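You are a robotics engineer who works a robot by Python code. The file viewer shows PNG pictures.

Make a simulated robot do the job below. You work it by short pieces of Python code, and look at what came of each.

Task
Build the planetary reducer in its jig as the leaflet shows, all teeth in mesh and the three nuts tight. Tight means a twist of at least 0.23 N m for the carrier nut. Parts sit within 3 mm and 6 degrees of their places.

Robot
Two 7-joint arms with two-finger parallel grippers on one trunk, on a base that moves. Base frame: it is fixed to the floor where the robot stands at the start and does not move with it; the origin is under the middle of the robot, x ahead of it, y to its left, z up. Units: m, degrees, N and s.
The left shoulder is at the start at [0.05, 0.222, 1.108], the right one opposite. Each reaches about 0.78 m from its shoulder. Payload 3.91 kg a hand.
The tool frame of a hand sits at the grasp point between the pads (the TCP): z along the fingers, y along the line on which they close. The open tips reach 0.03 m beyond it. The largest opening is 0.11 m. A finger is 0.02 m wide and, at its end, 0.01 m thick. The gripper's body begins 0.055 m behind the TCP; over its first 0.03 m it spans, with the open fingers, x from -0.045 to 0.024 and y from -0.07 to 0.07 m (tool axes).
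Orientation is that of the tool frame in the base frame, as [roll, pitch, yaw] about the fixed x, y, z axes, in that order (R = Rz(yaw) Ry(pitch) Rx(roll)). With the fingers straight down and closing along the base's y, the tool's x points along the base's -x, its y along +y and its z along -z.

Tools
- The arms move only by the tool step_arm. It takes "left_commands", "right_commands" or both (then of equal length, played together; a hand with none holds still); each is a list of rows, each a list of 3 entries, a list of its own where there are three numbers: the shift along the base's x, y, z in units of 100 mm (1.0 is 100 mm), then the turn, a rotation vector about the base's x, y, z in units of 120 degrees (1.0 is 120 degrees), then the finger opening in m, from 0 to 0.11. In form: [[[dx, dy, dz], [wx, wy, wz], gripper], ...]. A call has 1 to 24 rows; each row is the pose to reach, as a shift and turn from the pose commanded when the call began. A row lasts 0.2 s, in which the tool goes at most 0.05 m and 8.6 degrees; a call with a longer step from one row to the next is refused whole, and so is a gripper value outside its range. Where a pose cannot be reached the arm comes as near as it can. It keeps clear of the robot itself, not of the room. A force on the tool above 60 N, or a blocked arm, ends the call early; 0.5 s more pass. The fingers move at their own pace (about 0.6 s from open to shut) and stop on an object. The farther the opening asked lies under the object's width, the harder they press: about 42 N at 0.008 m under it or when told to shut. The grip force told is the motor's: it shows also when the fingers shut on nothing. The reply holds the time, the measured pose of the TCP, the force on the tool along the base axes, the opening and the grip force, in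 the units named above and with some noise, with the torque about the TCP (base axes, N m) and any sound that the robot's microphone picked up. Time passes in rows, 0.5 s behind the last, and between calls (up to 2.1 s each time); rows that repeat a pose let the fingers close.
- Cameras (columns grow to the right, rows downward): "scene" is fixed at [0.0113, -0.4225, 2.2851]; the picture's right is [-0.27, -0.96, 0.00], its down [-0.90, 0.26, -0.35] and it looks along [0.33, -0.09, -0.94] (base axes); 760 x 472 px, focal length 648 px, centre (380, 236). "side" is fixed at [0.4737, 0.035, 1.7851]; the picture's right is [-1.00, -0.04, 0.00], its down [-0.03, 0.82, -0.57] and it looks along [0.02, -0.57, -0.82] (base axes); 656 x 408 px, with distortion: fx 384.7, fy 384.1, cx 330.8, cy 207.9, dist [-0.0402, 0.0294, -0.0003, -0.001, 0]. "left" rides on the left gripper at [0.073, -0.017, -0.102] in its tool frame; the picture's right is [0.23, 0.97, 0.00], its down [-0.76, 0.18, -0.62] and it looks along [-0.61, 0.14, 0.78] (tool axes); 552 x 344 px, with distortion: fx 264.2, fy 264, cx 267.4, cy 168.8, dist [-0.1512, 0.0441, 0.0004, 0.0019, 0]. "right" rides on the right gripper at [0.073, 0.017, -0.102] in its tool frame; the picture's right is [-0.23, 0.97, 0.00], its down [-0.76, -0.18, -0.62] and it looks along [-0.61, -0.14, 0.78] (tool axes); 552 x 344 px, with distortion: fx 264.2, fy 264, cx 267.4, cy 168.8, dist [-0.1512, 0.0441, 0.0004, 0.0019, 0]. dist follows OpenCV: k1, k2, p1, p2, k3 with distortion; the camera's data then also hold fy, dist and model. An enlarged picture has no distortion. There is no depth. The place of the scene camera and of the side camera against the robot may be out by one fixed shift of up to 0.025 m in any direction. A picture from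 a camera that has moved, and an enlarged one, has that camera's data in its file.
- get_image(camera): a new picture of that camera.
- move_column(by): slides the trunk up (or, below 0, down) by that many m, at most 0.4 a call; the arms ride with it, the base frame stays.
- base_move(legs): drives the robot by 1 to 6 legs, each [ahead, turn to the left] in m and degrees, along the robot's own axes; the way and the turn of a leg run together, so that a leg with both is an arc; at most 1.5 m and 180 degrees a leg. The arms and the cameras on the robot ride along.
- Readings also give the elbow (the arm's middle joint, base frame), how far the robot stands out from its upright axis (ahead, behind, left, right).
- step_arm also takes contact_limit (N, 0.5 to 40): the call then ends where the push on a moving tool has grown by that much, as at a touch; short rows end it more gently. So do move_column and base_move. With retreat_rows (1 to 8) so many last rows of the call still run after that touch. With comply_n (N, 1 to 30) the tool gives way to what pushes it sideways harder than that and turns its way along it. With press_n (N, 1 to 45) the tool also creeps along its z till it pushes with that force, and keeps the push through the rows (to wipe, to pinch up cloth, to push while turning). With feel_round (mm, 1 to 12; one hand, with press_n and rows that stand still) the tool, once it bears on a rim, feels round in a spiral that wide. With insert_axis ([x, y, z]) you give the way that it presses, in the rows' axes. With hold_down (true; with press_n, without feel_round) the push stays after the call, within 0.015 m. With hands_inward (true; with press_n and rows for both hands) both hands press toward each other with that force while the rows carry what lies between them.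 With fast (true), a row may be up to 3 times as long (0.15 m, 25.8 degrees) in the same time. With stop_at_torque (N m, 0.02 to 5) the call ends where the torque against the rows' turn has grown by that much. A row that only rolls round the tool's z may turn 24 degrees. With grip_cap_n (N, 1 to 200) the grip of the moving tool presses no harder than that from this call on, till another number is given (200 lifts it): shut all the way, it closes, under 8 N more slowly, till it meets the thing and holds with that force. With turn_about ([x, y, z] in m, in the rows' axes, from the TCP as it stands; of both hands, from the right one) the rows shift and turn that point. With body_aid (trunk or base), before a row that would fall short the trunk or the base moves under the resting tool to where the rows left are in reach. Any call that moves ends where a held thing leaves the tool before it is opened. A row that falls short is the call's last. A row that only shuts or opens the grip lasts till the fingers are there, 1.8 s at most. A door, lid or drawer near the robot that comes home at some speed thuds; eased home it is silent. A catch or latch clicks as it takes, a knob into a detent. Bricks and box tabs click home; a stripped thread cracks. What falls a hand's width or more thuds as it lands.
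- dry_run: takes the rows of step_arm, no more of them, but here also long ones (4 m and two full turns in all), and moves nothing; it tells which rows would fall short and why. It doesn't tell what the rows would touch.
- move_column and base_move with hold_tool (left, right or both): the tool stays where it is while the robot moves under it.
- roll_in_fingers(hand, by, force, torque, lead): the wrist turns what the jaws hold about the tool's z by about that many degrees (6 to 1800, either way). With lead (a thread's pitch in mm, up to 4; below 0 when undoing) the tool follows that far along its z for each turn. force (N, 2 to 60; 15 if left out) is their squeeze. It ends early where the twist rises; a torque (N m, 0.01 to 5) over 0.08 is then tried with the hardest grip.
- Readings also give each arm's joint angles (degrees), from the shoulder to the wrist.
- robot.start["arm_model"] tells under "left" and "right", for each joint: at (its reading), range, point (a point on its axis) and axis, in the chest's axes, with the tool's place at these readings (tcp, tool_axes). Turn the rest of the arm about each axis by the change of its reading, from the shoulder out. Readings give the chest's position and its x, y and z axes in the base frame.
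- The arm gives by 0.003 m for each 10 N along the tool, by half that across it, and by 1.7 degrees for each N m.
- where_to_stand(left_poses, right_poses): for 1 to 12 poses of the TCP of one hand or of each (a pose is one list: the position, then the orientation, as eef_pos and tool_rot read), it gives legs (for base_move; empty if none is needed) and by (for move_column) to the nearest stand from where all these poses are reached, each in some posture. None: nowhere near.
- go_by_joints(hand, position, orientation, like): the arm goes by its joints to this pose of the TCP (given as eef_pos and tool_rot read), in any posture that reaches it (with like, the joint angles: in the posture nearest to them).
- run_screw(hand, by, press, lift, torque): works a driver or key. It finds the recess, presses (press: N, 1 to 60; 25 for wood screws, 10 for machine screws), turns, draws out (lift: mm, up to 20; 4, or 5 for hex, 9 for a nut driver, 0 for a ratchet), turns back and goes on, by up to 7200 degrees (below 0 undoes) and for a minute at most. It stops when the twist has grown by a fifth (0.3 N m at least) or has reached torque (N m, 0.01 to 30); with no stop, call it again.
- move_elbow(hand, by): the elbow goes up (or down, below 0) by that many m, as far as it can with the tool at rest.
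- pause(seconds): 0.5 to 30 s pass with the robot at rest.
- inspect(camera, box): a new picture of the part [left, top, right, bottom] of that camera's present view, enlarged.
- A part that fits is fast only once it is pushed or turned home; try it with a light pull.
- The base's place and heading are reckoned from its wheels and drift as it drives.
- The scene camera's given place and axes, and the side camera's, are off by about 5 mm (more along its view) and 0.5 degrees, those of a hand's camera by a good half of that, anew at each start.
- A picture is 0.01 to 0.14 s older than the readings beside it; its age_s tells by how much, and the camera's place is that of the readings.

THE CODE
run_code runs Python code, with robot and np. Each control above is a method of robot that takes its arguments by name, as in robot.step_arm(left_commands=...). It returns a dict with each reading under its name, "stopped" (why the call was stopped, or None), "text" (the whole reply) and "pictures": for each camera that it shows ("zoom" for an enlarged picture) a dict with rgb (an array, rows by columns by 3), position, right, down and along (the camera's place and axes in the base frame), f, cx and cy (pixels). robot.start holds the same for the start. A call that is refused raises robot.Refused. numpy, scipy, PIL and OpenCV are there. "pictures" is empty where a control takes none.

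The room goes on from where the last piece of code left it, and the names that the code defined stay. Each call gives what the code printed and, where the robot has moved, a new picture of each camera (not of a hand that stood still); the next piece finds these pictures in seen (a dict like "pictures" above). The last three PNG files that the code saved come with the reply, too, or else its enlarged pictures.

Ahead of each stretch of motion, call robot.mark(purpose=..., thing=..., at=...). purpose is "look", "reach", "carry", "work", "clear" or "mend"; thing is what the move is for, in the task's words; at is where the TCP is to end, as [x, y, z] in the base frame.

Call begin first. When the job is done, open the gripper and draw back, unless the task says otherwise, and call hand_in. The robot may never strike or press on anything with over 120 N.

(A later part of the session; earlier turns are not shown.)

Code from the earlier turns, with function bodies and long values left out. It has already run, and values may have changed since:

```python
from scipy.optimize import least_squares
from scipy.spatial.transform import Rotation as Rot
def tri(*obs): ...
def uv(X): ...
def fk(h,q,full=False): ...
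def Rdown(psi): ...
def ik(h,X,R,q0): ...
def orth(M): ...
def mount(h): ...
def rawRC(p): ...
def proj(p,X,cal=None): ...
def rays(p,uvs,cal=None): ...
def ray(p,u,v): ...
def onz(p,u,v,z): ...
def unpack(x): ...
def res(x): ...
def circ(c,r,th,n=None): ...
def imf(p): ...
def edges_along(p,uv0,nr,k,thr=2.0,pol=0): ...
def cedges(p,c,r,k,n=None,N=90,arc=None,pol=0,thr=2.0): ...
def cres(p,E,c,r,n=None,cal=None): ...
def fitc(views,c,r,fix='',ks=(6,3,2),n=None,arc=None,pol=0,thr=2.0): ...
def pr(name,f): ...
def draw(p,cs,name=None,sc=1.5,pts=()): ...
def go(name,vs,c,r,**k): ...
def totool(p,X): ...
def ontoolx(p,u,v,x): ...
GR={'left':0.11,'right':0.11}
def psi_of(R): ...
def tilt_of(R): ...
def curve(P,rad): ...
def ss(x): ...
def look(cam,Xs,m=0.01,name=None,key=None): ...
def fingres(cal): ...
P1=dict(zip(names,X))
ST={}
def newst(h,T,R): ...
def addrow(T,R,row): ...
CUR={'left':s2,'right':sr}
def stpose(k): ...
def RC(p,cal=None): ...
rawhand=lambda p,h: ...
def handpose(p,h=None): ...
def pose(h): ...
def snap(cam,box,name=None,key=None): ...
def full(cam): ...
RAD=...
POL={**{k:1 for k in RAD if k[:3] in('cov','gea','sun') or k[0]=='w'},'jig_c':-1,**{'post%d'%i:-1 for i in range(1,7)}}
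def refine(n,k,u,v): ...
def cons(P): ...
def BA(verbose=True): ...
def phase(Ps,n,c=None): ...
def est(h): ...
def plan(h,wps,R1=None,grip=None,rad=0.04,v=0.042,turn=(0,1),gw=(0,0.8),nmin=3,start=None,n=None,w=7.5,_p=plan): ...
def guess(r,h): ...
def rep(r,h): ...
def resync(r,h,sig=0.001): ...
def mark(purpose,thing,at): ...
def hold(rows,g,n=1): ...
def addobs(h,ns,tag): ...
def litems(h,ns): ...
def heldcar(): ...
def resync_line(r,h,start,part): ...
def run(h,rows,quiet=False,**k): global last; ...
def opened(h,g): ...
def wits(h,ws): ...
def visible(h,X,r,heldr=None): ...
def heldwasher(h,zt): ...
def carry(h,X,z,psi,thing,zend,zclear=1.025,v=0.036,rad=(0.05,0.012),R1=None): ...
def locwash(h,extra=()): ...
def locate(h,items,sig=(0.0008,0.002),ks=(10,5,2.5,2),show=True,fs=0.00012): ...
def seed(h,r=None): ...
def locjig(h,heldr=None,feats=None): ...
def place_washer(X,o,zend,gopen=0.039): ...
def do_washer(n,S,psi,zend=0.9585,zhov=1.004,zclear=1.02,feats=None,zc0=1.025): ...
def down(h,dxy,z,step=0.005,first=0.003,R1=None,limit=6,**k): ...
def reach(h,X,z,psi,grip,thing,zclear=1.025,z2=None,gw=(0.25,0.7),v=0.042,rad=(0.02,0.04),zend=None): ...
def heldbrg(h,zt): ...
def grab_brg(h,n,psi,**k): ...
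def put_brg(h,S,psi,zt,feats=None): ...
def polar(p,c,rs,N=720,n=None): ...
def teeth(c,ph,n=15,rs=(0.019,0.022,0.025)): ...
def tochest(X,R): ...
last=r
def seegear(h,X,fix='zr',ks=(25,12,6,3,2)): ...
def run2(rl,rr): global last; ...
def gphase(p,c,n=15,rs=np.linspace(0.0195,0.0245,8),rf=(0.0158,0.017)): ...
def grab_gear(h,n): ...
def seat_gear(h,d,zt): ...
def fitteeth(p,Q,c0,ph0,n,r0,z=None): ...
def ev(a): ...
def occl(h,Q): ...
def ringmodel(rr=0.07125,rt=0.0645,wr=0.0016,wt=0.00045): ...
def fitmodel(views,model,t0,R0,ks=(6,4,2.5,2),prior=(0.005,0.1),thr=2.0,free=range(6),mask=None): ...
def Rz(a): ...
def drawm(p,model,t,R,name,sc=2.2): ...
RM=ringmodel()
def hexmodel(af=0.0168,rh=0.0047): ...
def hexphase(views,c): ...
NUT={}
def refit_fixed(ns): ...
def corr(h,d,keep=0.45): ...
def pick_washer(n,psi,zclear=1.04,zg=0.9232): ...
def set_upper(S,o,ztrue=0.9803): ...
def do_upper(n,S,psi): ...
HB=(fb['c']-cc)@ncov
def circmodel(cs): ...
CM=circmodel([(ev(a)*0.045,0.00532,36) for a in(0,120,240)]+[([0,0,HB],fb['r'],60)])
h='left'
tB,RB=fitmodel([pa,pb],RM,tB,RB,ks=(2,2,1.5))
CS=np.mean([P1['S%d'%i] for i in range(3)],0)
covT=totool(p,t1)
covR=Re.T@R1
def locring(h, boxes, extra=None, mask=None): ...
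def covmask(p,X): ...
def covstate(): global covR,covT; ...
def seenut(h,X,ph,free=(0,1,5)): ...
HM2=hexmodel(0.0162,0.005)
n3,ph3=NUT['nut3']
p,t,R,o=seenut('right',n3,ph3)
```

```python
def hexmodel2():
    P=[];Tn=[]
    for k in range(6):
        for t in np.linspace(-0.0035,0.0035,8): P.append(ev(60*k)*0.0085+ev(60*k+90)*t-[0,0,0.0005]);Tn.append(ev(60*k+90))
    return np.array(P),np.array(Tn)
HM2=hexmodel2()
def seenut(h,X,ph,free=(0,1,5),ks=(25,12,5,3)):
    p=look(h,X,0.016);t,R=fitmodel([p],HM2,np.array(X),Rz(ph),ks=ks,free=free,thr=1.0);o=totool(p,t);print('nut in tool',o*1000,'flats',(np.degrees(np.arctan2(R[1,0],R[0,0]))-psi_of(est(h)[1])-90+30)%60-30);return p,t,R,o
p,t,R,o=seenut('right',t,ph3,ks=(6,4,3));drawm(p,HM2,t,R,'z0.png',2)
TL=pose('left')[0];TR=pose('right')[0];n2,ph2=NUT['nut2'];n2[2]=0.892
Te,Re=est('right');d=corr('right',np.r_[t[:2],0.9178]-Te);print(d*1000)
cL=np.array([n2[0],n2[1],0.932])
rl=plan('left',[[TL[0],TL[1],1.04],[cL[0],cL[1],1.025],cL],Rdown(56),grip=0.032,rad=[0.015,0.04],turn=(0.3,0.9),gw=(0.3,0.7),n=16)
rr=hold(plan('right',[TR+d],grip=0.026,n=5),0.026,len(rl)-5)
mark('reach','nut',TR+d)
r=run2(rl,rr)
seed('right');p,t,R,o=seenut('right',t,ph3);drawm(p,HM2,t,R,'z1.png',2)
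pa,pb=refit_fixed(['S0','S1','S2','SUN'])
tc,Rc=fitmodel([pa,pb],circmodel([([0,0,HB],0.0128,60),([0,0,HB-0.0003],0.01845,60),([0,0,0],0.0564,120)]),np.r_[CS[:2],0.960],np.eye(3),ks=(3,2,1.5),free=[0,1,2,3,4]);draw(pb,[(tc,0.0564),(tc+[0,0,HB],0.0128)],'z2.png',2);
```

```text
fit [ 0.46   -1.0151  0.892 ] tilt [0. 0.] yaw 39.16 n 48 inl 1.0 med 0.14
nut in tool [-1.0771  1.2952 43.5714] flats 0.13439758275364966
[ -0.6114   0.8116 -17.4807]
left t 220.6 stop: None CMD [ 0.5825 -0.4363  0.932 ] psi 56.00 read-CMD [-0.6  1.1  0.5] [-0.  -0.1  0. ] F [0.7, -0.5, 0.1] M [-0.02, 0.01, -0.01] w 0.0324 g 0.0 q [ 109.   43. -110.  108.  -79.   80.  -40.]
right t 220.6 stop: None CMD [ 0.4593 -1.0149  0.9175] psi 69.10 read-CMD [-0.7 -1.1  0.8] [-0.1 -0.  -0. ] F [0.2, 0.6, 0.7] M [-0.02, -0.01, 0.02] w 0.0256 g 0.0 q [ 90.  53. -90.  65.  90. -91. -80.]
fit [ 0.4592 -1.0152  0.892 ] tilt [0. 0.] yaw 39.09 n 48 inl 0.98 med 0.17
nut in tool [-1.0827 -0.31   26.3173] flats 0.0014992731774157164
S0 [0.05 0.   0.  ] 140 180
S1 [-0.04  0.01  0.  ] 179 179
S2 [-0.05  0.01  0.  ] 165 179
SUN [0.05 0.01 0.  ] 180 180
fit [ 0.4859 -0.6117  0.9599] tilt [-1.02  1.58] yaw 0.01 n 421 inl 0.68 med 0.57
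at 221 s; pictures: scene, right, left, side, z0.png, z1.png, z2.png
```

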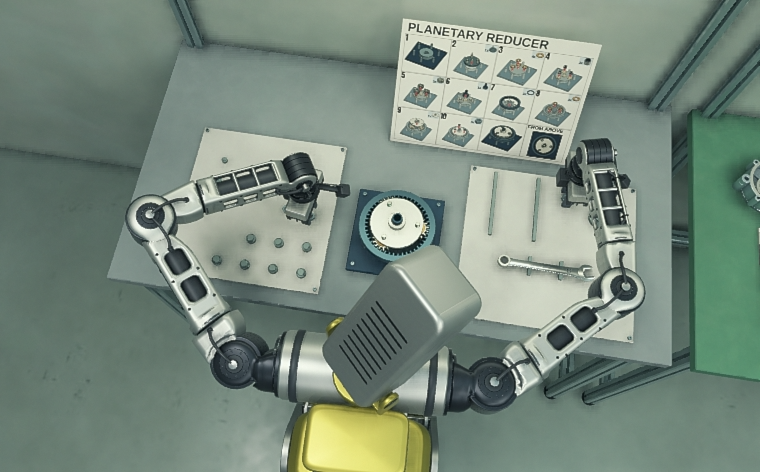

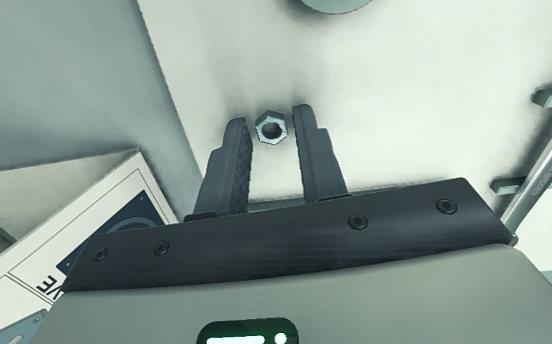

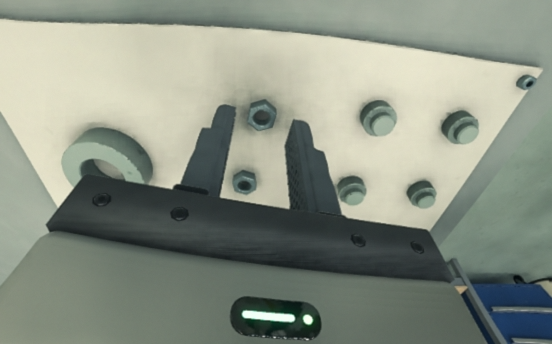

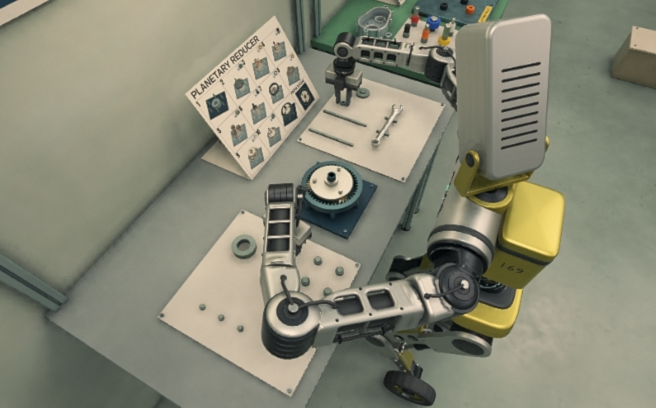

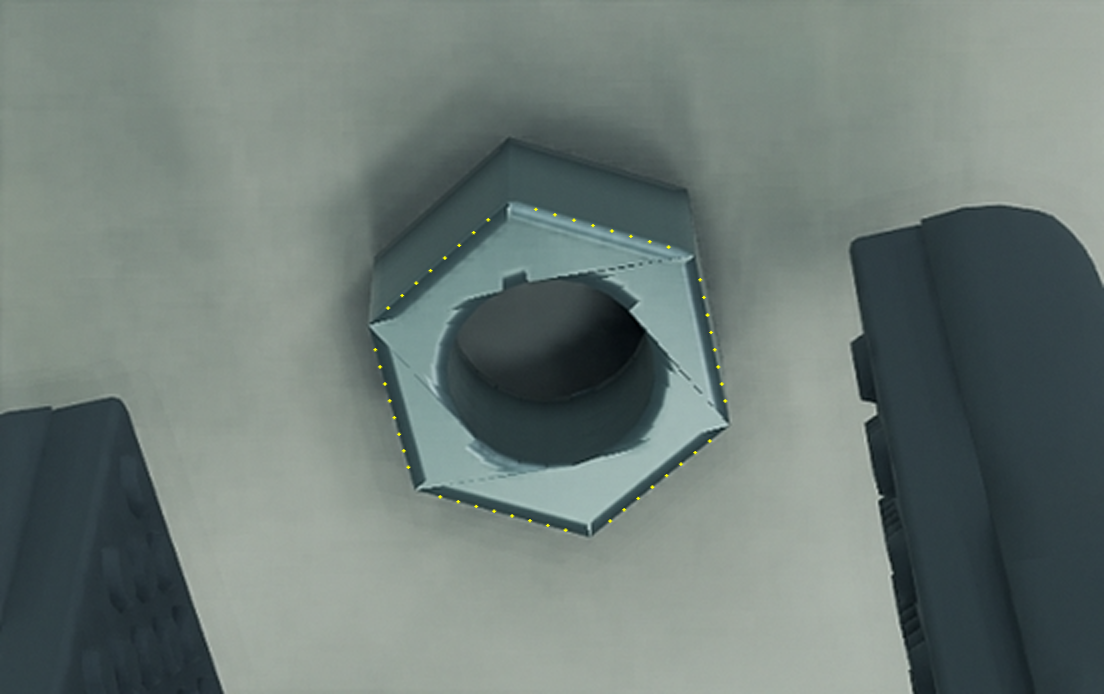

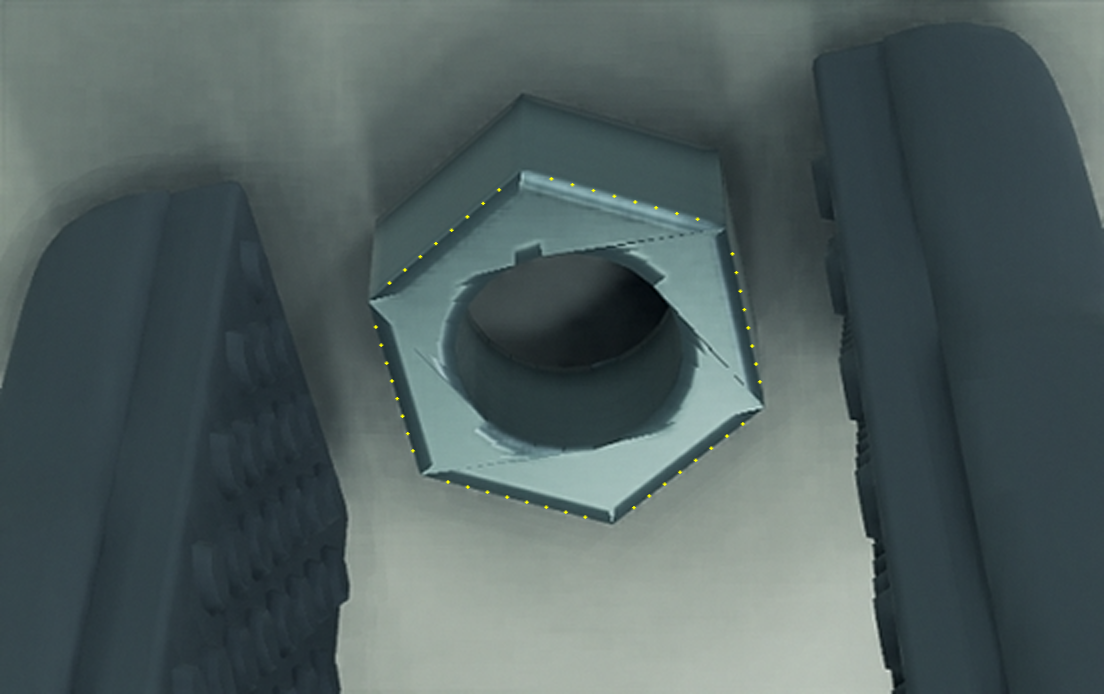

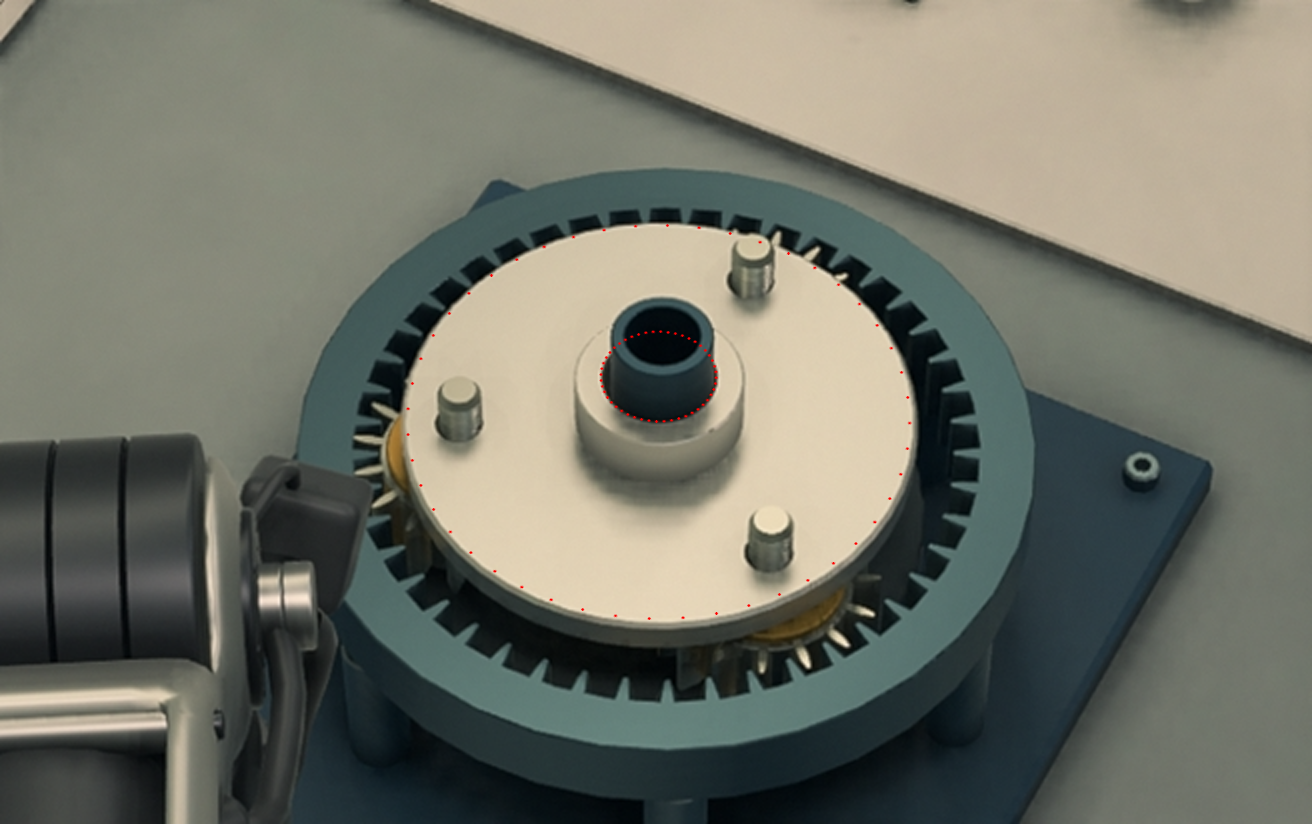

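```python
tc,Rc=fitmodel([pa,pb],circmodel([([0,0,HB],0.0128,60),([0,0,0],0.0572,160)]),np.r_[CS[:2],0.960],np.eye(3),ks=(2,2,1.5),free=[0,1,2,3,4])
h='right';T,R=pose(h);dl=R@[-0.0009,0,0.0005]
r=run(h,hold(plan(h,[T+dl],n=1,grip=0.023),0.0));assert 0.015<r['right_width']<0.019
seed(h);p,t,R,o=seenut(h,t,ph3,free=(0,1,2,5),ks=(12,6,3));drawm(p,HM2,t,R,'z0.png',2);nutT=o.copy()
S2=P1['S2'];ZN=0.9713+0.003+0.0082+nutT[2]
carry(h,S2,ZN,189.1,'nut',0.9713+0.0082+nutT[2],zclear=1.042,rad=(0.05,0.012))
def nutstate(h,S,feats):
    global nutT
    seed(h);ns=[n for n in feats if visible(h,P1[n],RAD[n]*0.55,(0.01,0.024,0.036))];print(ns)
    if S not in ns and len(ns)==0: ns=[S]
    locate(h,litems(h,ns));Te,Re=est(h)
    p=look(h,Te+Re@nutT,0.016);t,R=fitmodel([p],HM2,Te+Re@nutT,Rz(psi_of(Re)+90),ks=(8,4,3),free=(0,1,5),thr=1.0);nutT=totool(p,t)
    d=P1[S]-(t-[0,0,0.0082]);print('nut',nutT*1000,'d',d*1000);drawm(p,HM2,t,R,'z1.png',2);return d
d=nutstate(h,'S2',['S0','S1','S2','SUN'])
```

```text
fit [ 0.4857 -0.6112  0.9603] tilt [-0.11  0.15] yaw 0.00 n 423 inl 0.9 med 0.24
right t 221.4 stop: None CMD [ 0.4596 -1.014   0.917 ] psi 69.10 read-CMD [ 0.3 -1.7  1.3] [-0.1 -0.1 -0.1] F [-0.2, 0.0, 0.3] M [0.0, 0.02, -0.01] w 0.0162 g 42.1 q [ 90.  53. -89.  64.  90. -91. -80.]
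fit [ 0.4615 -1.0136  0.8873] tilt [0. 0.] yaw 38.93 n 24 inl 1.0 med 0.14
nut in tool [-2.6212 -0.7555 30.9822] flats -0.12866466825941814
right t 229.1 stop: None CMD [ 0.465  -0.6529  1.0135] psi -170.90 read-CMD [ 0.2 -1.   1.2] [ 0.1 -0.4  0. ] F [0.5, 0.2, -0.1] M [-0.04, -0.02, -0.02] w 0.0162 g 41.9 q [ 101.   29.  -84.  105.  102.  -98. -135.]
['S1', 'SUN']
loc right [ 1.37 -1.24  0.35] [ 0.11 -0.25 -0.08] med px [0.15, 0.29] feat off [0.09 0.07]
fit [ 0.4633 -0.654   0.9828] tilt [0. 0.] yaw -86.08 n 23 inl 0.52 med 1.0
nut [-3.208  -0.5263 30.9792] d [ 2.3443  1.7619 -3.2809]
at 229 s; pictures: scene, right, side, z0.png, z1.png
```

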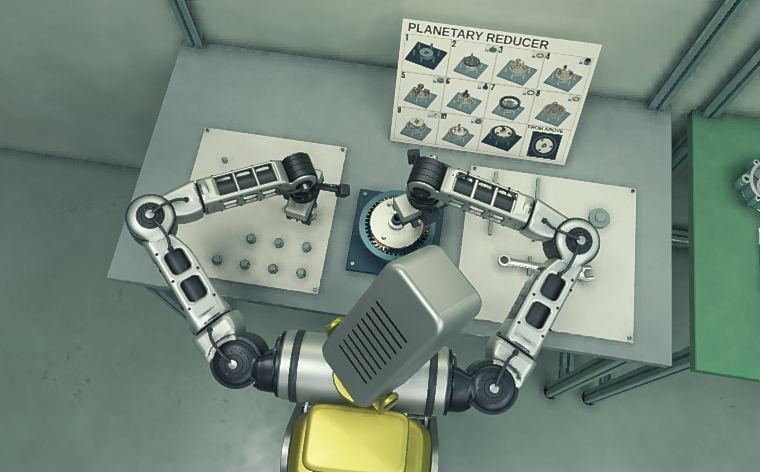

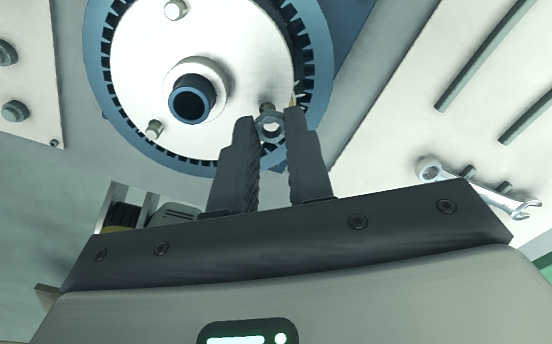

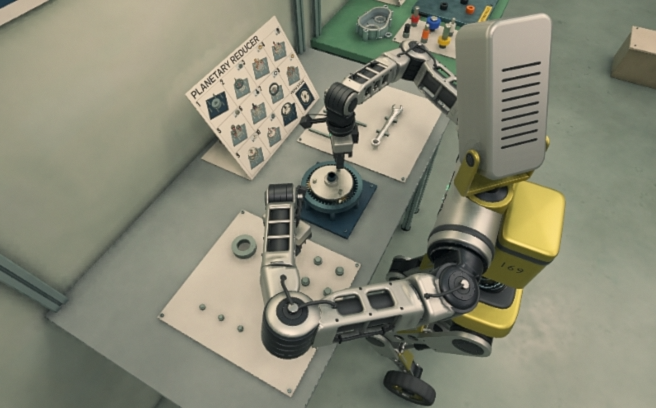

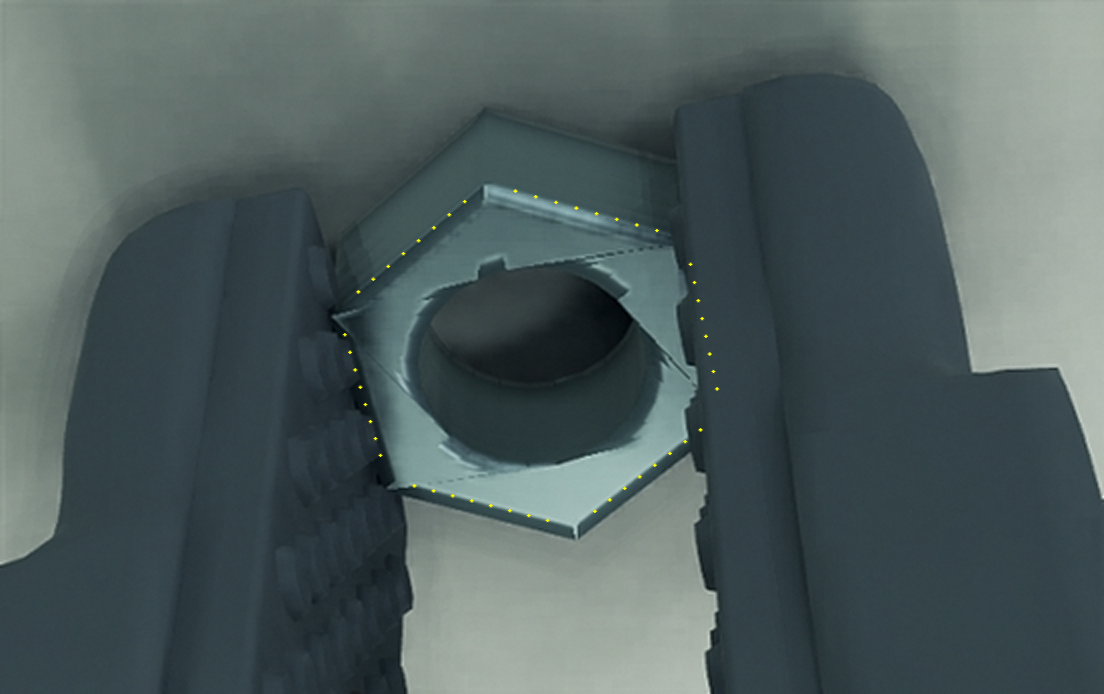

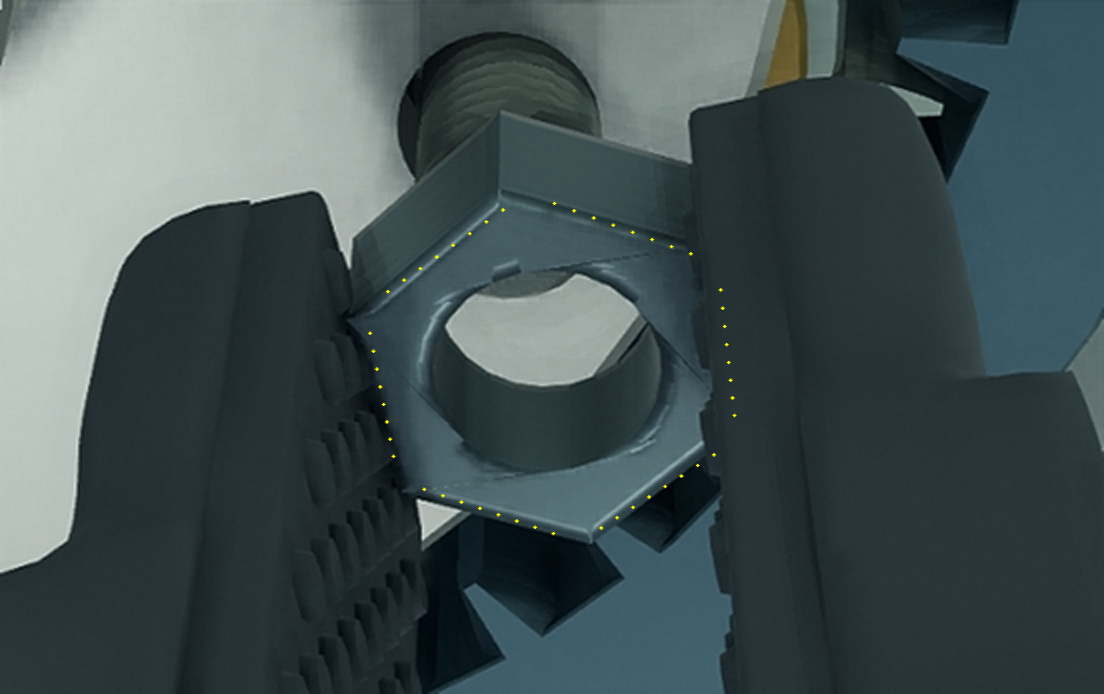

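```python
nutT=np.array([-0.0002,-0.0004,0.0263])
def nutstate(h,S,feats):
    global nutT
    seed(h);ns=[n for n in feats if visible(h,P1[n],RAD[n]*0.55,(0.01,0.024,0.036))];print(ns)
    its=litems(h,ns)
    try: locring(h,[[60,0,260,125],[240,0,440,125]],mask=ringmask);ST[CUR[h]]['d0']=ST[CUR[h]]['d'].copy();sg=(0.0003,0.0012)
    except Exception as e: print('no ring',e);sg=(0.0008,0.002)
    if its: locate(h,its,sig=sg)
    Te,Re=est(h)
    p=look(h,Te+Re@nutT,0.016);t,R=fitmodel([p],HM2,Te+Re@nutT,Rz(psi_of(Re)+90),ks=(8,4,3),free=(0,1),thr=1.0);nutT=totool(p,t)
    d=P1[S]-(t-[0,0,0.0082]);print('nut',nutT*1000,'d',d*1000);drawm(p,HM2,t,R,'z1.png',2);return d
def ringmask(p,X):
    Cc=RC(p)[1];out=np.ones(len(X),bool)
    for z,rr in((0.9603,0.0585),(0.952,0.0585),(0.975,0.02),(0.988,0.013)):
        Y=Cc+(X-Cc)*((z-Cc[2])/(X[:,2]-Cc[2]))[:,None];out&=np.linalg.norm((Y-CS)[:,:2],axis=1)>rr
    return out
d=nutstate(h,'S2',['S0','S1','S2','SUN']);print(tilt_of(est(h)[1]))
```

```text
['S1', 'SUN']
fit [ 0.4836 -0.612   0.9475] tilt [ 0.25 -0.14] yaw 28.07 n 104 inl 0.54 med 0.91
loc by ring [ 0.73 -1.44  1.88] [ 0.13 -0.38  0.15]
loc right [ 1.04 -1.84  1.61] [ 0.12 -0.38  0.14] med px [0.56, 1.0] feat off [0.03 0.1 ]
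fit [ 0.4657 -0.6549  0.9888] tilt [0. 0.] yaw -80.76 n 21 inl 0.9 med 0.07
nut [-0.6164  0.1519 26.2966] d [-0.0311  2.6365 -9.2385]
[0.3801 0.117 ]
at 229 s; pictures: z1.png
```

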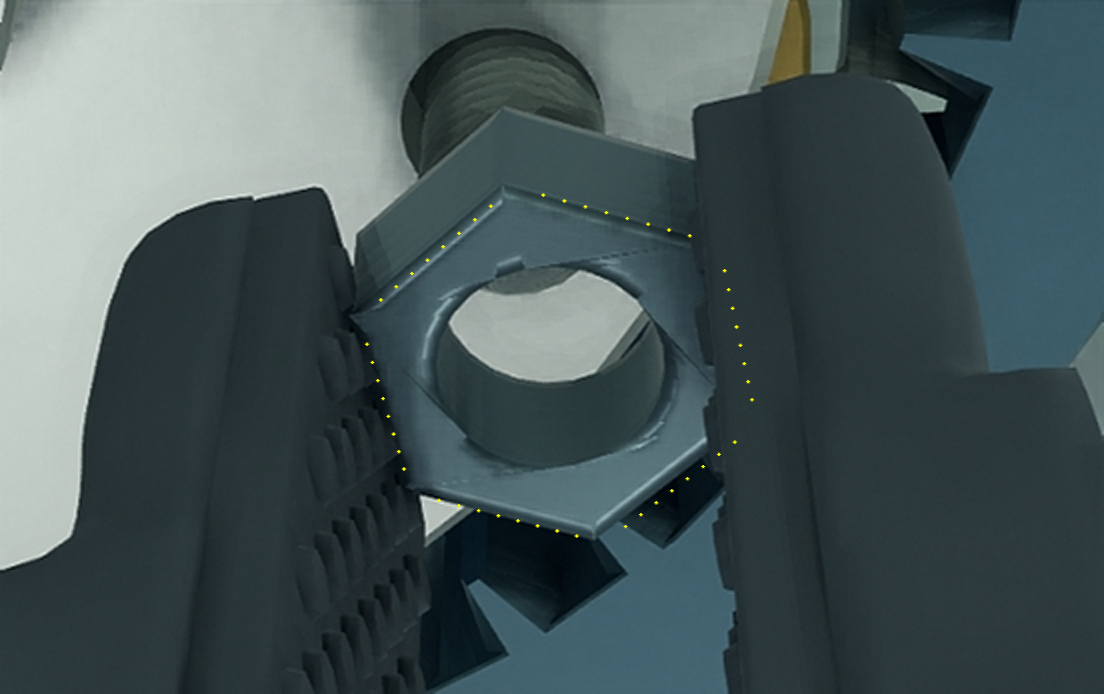

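```python
seed(h);its=[(look(h,P1[n],0.016),P1[n],RAD[n],POL.get(n,0)) for n in('S0','S1','SUN')]
locate(h,its,sig=(0.0015,0.002),ks=(20,10,5,2.5,2))
p=snap(h,[70,0,340,170]);drawm(p,RM,tB,RB,'z0.png');draw(p,[(P1[n],RAD[n]) for n in('S0','S1','S2','SUN')]+[(tc,0.0572),(np.r_[S2[:2],0.9603],0.0053)],'z1.png',2.2)
t,R=fitmodel([p],RM,tB,RB,ks=(4,2.5,2),prior=(0.002,0.003),mask=ringmask)
Te,Re=est(h);pn=look(h,Te+Re@[-0.0003,-0.0004,0.0263],0.016,None,'nutA');draw(pn,[(S2,0.00375),(np.r_[S2[:2],0.9603],0.0048)],'z2.png',2)
```

```text
loc right [ 1.83 -1.6   0.86] [ 0.17 -0.29 -0.04] med px [0.08, 0.11, 0.15] feat off [0.03 0.08 0.07]
fit [ 0.4837 -0.6122  0.9479] tilt [0.22 0.22] yaw 28.27 n 215 inl 1.0 med 0.25
at 229 s; pictures: z0.png, z1.png, z2.png
```

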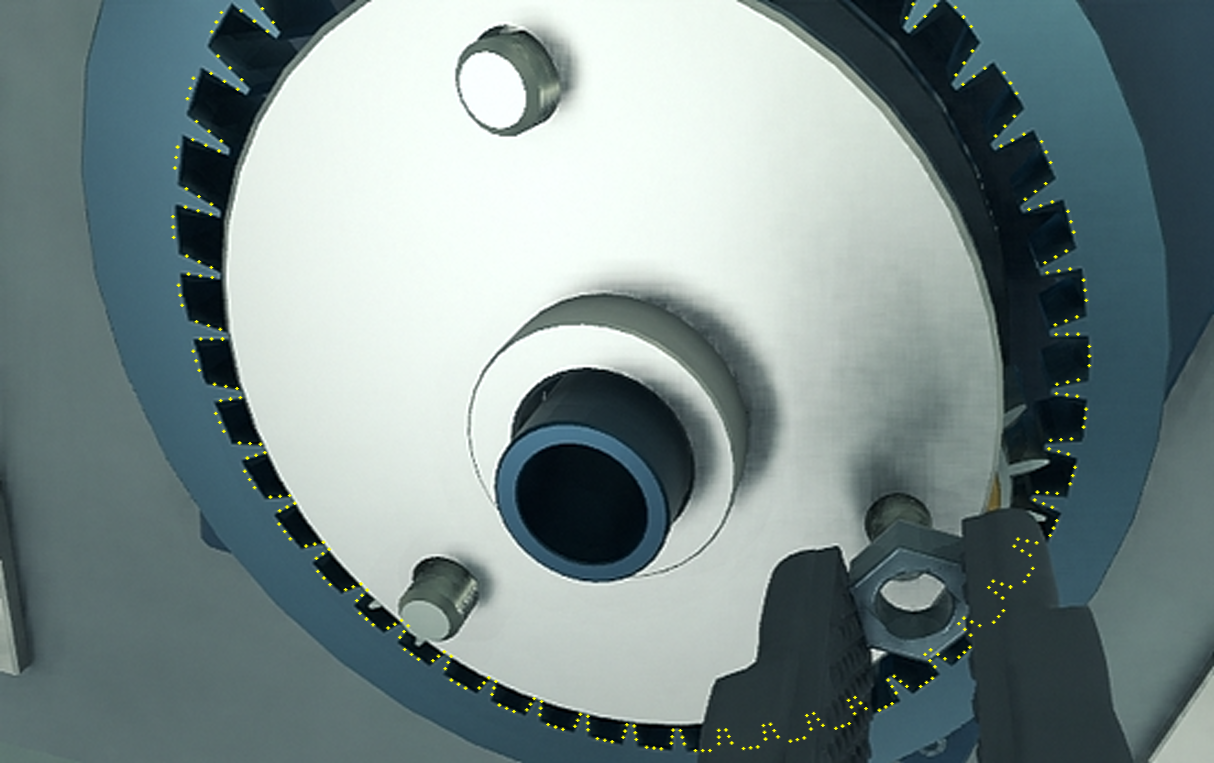

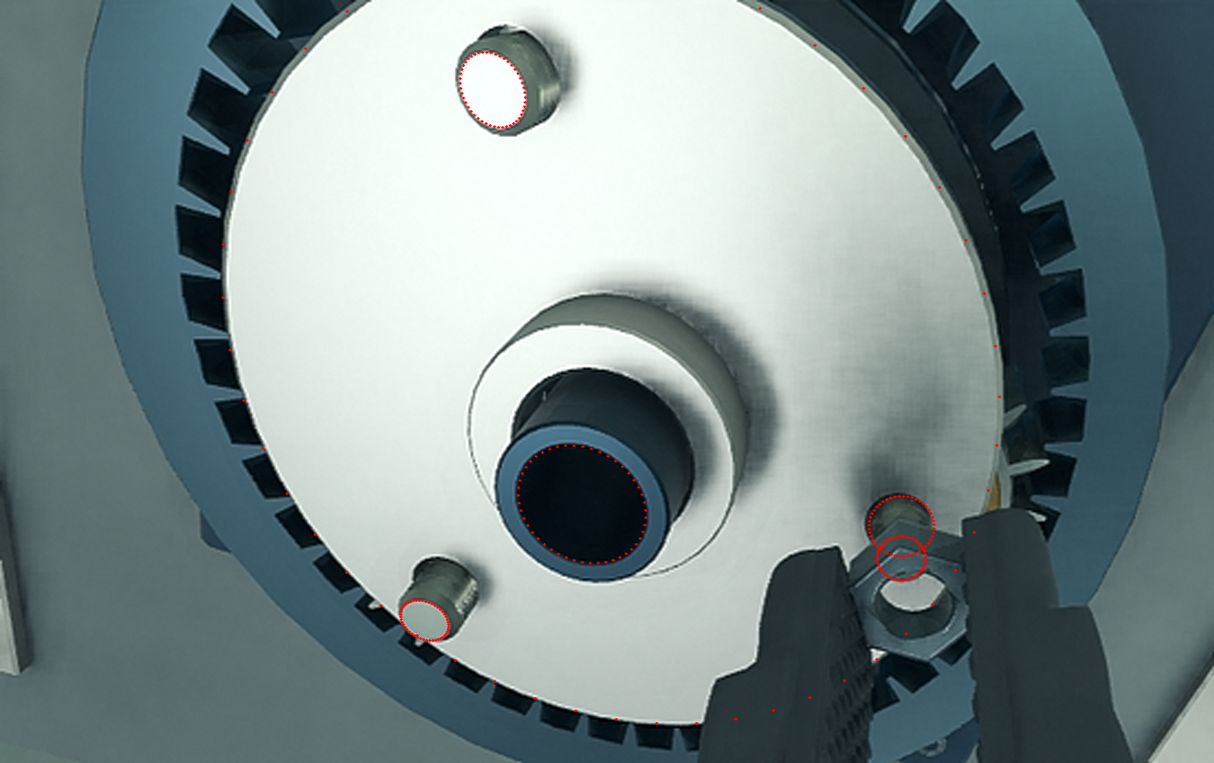

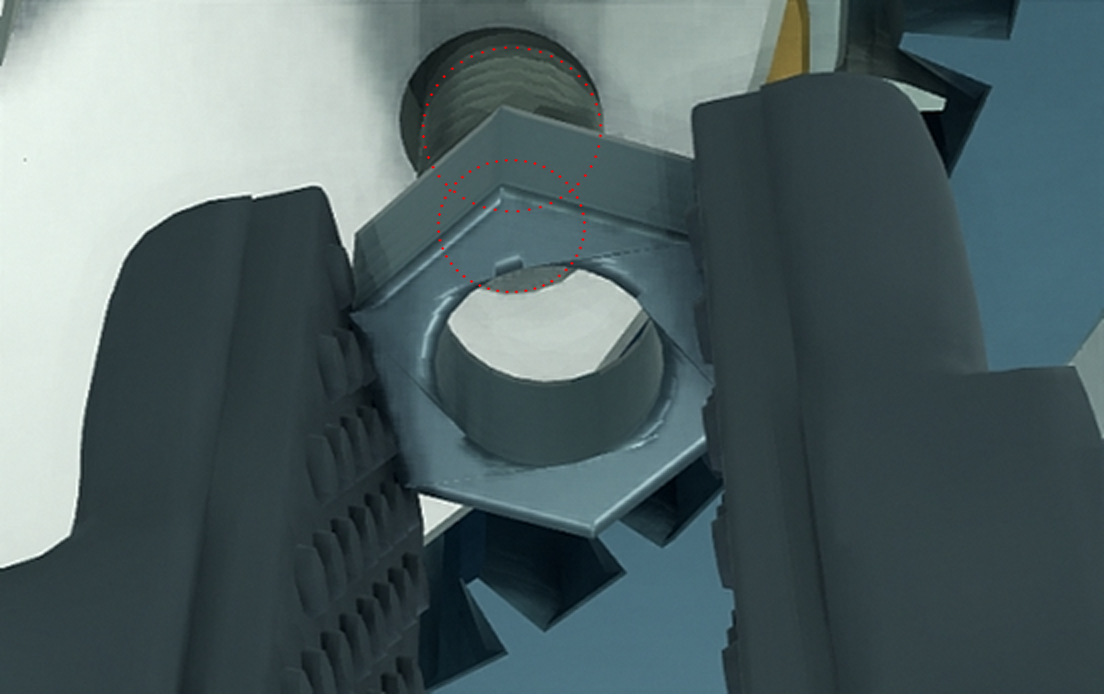

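```python
def nutcorners(p,picks,zt=None):
    # picks: (corner angle in the tool frame, 0 top / 1 bottom, u, v)
    T,R=handpose(p)
    def f(x):
        z=x[2] if zt is None else zt
        return np.concatenate([proj(p,T+R@(np.array([x[0],x[1],z])+ev(a+x[4])*0.009815+[0,0,0.0005 if not b else x[3]-0.0005]))[0]-[u,v] for a,b,u,v in picks]+[[(x[2]-0.026)*100]])
    s=least_squares(f,[0,0,0.026,0.008,0],x_scale=[1e-3]*4+[1]);print((s.x[:4]*1000).round(2),s.x[4].round(1),np.abs(s.fun).max().round(1));return np.array([s.x[0],s.x[1],s.x[2] if zt is None else zt])
pk=[(0,0,251.5,93),(180,0,296.5,269.5),(-60,0,175.5,157.5),(0,1,251.5,53),(-60,1,177,117.5)]
nutcorners(pn,pk);nutT=nutcorners(pn,pk,0.0263)
Te,Re=est(h);d=S2-(Te+Re@(nutT+[0,0,0.008]));print(d*1000,ST[CUR[h]]['d'][:3]*1000,corr(h,d)*1000)
```

```text
[-0.73 -0.34 26.83  8.97] 0.1 0.9
[-0.44 -0.27 26.    8.91] 0.1 1.1
[-0.9228  1.9074 -8.6895] [ 1.8284 -1.6027  0.8633] [-0.2472  0.8609 -8.2147]
at 229 s; pictures: none, as the robot has not moved
```

```python
T,R=pose(h);Rv=Rot.from_rotvec(np.radians([-0.1,0.25,0])).as_matrix()@R
r=down(h,[-0.0008,0.0014],T[2]-0.0125,first=0.003,limit=4,step=0.002,R1=Rv)
def locstuds(h,ns):
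    seed(h);its=[(look(h,P1[n],0.016),P1[n],RAD[n],POL.get(n,0)) for n in ns];return locate(h,its,sig=(0.0015,0.002),ks=(20,10,5,2.5,2))
locstuds(h,['S0','S1','SUN']);Te,Re=est(h);print('stud top minus nut bottom',(S2-(Te+Re@(nutT+[0,0,0.0084])))*1000,tilt_of(Re))
pn=look(h,Te+Re@nutT,0.016);drawm(pn,HM2,Te+Re@nutT,Rz(psi_of(Re)+90),'z0.png',2)
look('side',S2,0.03,'z1.png');
```

```text
right t 231.2 stop: stopped in row 6 (right hand): the force on the tool changed by as much as was asked; the commanded pose now lies on the row's line, as far along as the tool got CMD [ 0.4642 -0.6515  1.0011] psi -170.90 read-CMD [ 0.4 -1.   0. ] [ 0.4 -0.2  0. ] F [0.4, 0.5, -0.1] M [-0.02, -0.05, 0.05] w 0.0162 g 41.7 q [ 100.   29.  -85.  106.  101.  -97. -134.]
   > stopped in row 6 (right hand): the force on the tool changed by as much as was asked; the commanded pose now lies on the row's line, as far along as the tool got
loc right [ 1.94 -1.14  0.4 ] [ 0.31 -0.17 -0.05] med px [0.08, 0.09, 0.32] feat off [0.07 0.05 0.1 ]
stud top minus nut bottom [-0.0166  0.0207  4.5614] [-0.075   0.2083]
at 231 s; pictures: scene, right, side, z0.png, z1.png
```

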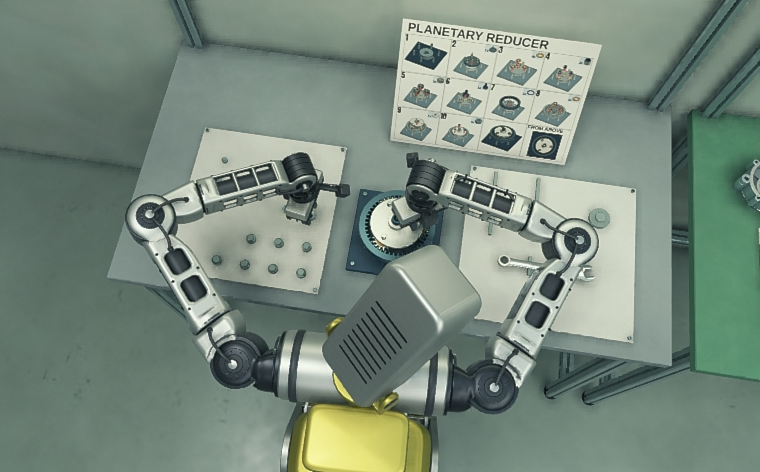

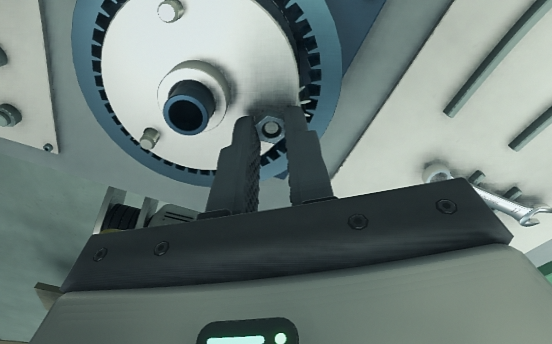

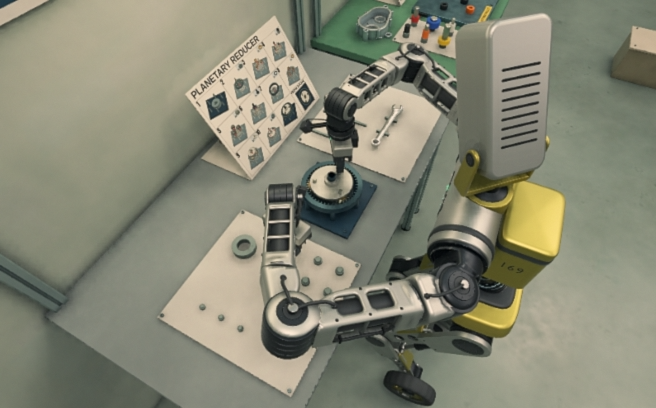

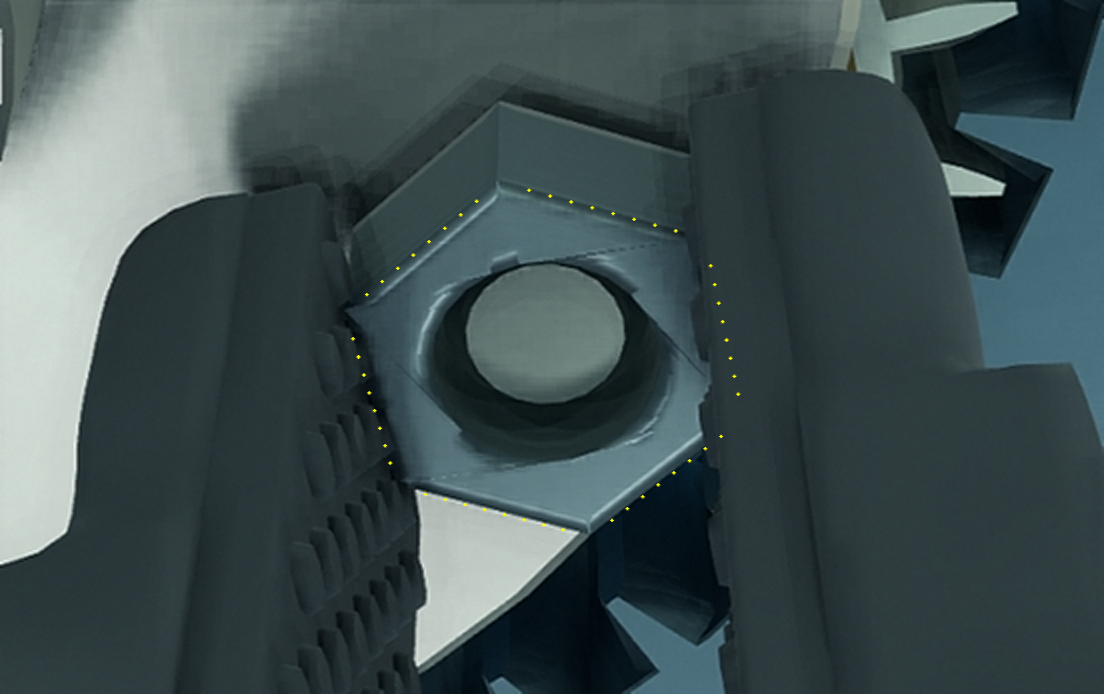

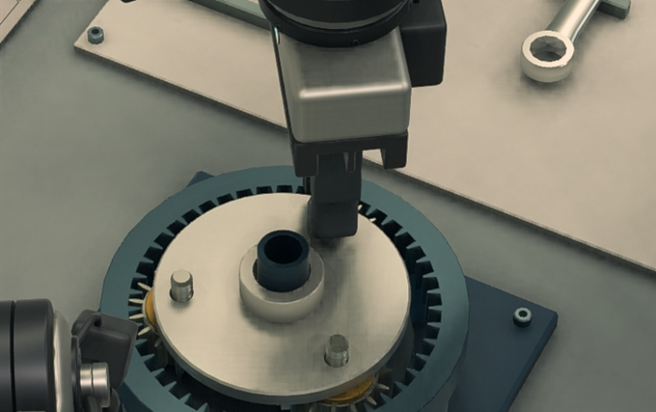

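```python
mark('work','nut',pose(h)[0]-[0,0,0.0065])
def roll(h,**k):
    global last
    r=robot.roll_in_fingers(hand=h,**k);last=r;resync(r,h);GR[h]=r[h+'_width'];rep(r,h);return r
r=roll(h,by=360,force=20,torque=0.3,lead=1.5)
print(r['text'][-700:])
seed(h);Te,Re=est(h);X=np.r_[S2[:2],0.9737]
pn=look(h,X,0.018,'z0.png');look('side',S2,0.03,'z1.png');
```

```text
right t 248.2 stop: None CMD [ 0.4646 -0.6525  0.9994] psi 13.96 read-CMD [0. 0. 0.] [0. 0. 0.] F [0.0, -0.4, -0.3] M [-0.01, 0.0, 0.0] w 0.0262 g 0.1 q [  95.   28.  -80.  105.   98. -101.   42.]
   > fingers rolled: 360.0
   > strokes: 3
, 43.2, -109.5, 108.2, -79.1, 79.7, -39.7]
left_elbow: [0.5361, -0.1536, 1.1718]
right_eef_pos: [0.4643, -0.6519, 0.9987]
right_tool_rot: [179.7, 0.1, -166.0]
right_ft_force: [0.0, -0.4, -0.3]
right_mean force: [-0.28, 0.19, 0.01]
right_wrist_torque: [-0.01, 0.0, 0.0]
right_width: 0.0262
right_gripper_force: 0.1
right_joint angles: [95.2, 28.5, -79.5, 105.4, 98.2, -101.0, 41.7]
right_elbow: [0.2893, -0.8763, 1.1296]
trunk travel left (down, up): [-0.346, 0.137]
robot x, y, heading: [0.1264, -0.4341, -22.5]
stands out: [0.482, 0.293, 0.48, 0.407]
chest position: [0.1269, -0.4326, 1.103]
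chest axes: [[0.924, -0.3825, 0.0], [0.3825, 0.924, 0.0], [0.0, 0.0, 1.0]]
fingers rolled: 360.0
strokes: 3
at 248 s; pictures: scene, right, side, z0.png, z1.png
```

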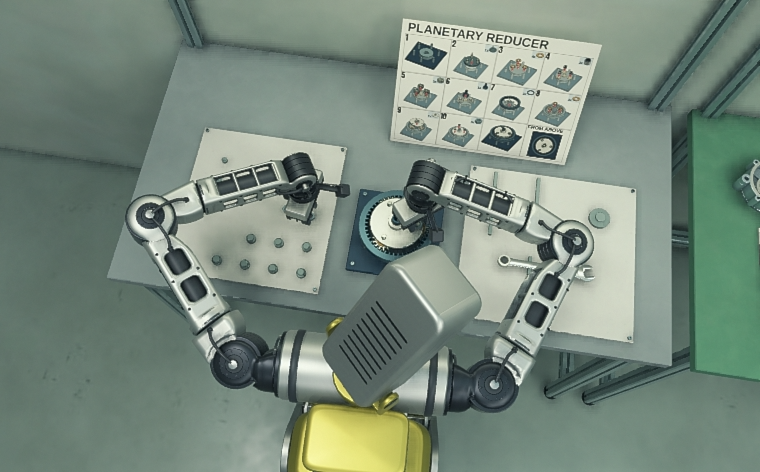

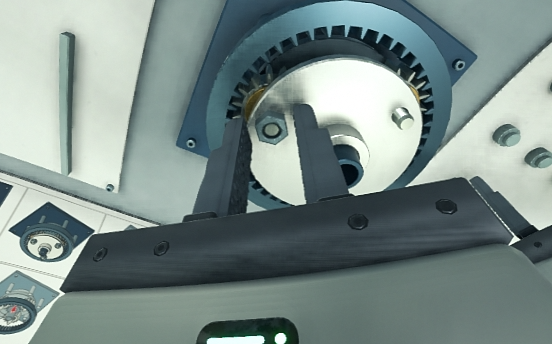

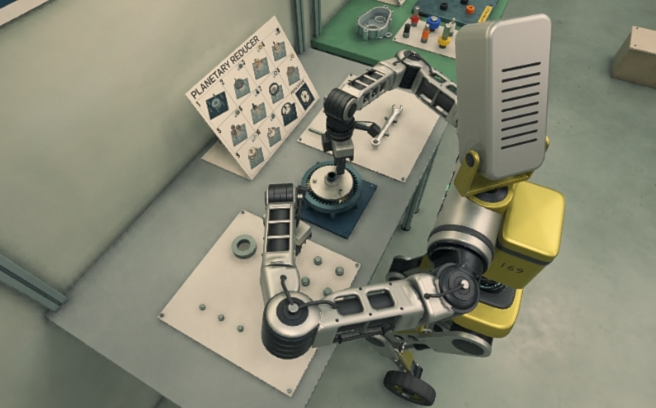

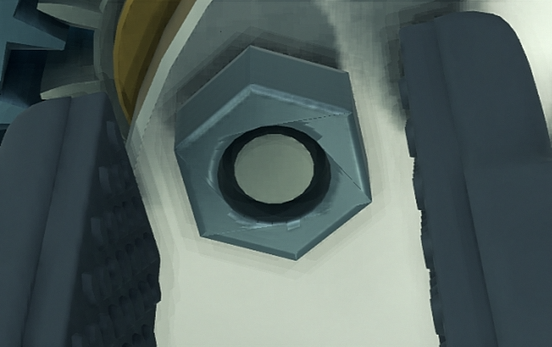

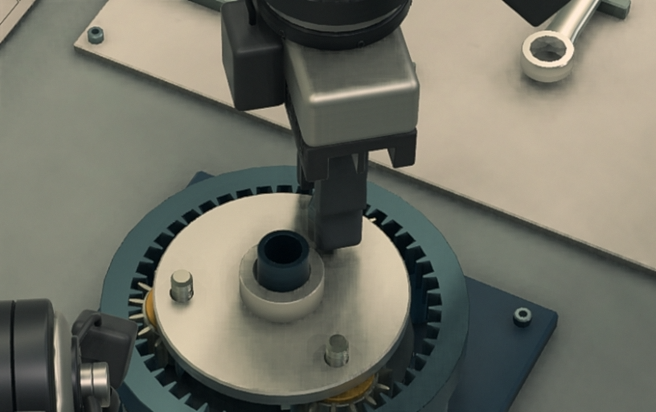

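```python
p=look('right',P1['S2'],0.025,'z0.png')
p=look('side',P1['S2'],0.04,'z1.png')
print(last['text'])
```

```text
clock: 248.2
left_eef_pos: [0.5824, -0.4346, 0.9326]
left_tool_rot: [-179.9, 0.0, -124.0]
left_ft_force: [0.0, -0.3, 0.1]
left_mean force: [-0.01, -0.01, 0.02]
left_wrist_torque: [-0.01, 0.01, 0.01]
left_width: 0.0324
left_gripper_force: 0.1
left_joint angles: [108.6, 43.2, -109.5, 108.2, -79.1, 79.7, -39.7]
left_elbow: [0.5361, -0.1536, 1.1718]
right_eef_pos: [0.4643, -0.6519, 0.9987]
right_tool_rot: [179.7, 0.1, -166.0]
right_ft_force: [0.0, -0.4, -0.3]
right_mean force: [-0.28, 0.19, 0.01]
right_wrist_torque: [-0.01, 0.0, 0.0]
right_width: 0.0262
right_gripper_force: 0.1
right_joint angles: [95.2, 28.5, -79.5, 105.4, 98.2, -101.0, 41.7]
right_elbow: [0.2893, -0.8763, 1.1296]
trunk travel left (down, up): [-0.346, 0.137]
robot x, y, heading: [0.1264, -0.4341, -22.5]
stands out: [0.482, 0.293, 0.48, 0.407]
chest position: [0.1269, -0.4326, 1.103]
chest axes: [[0.924, -0.3825, 0.0], [0.3825, 0.924, 0.0], [0.0, 0.0, 1.0]]
fingers rolled: 360.0
strokes: 3
at 248 s; pictures: z0.png, z1.png
```

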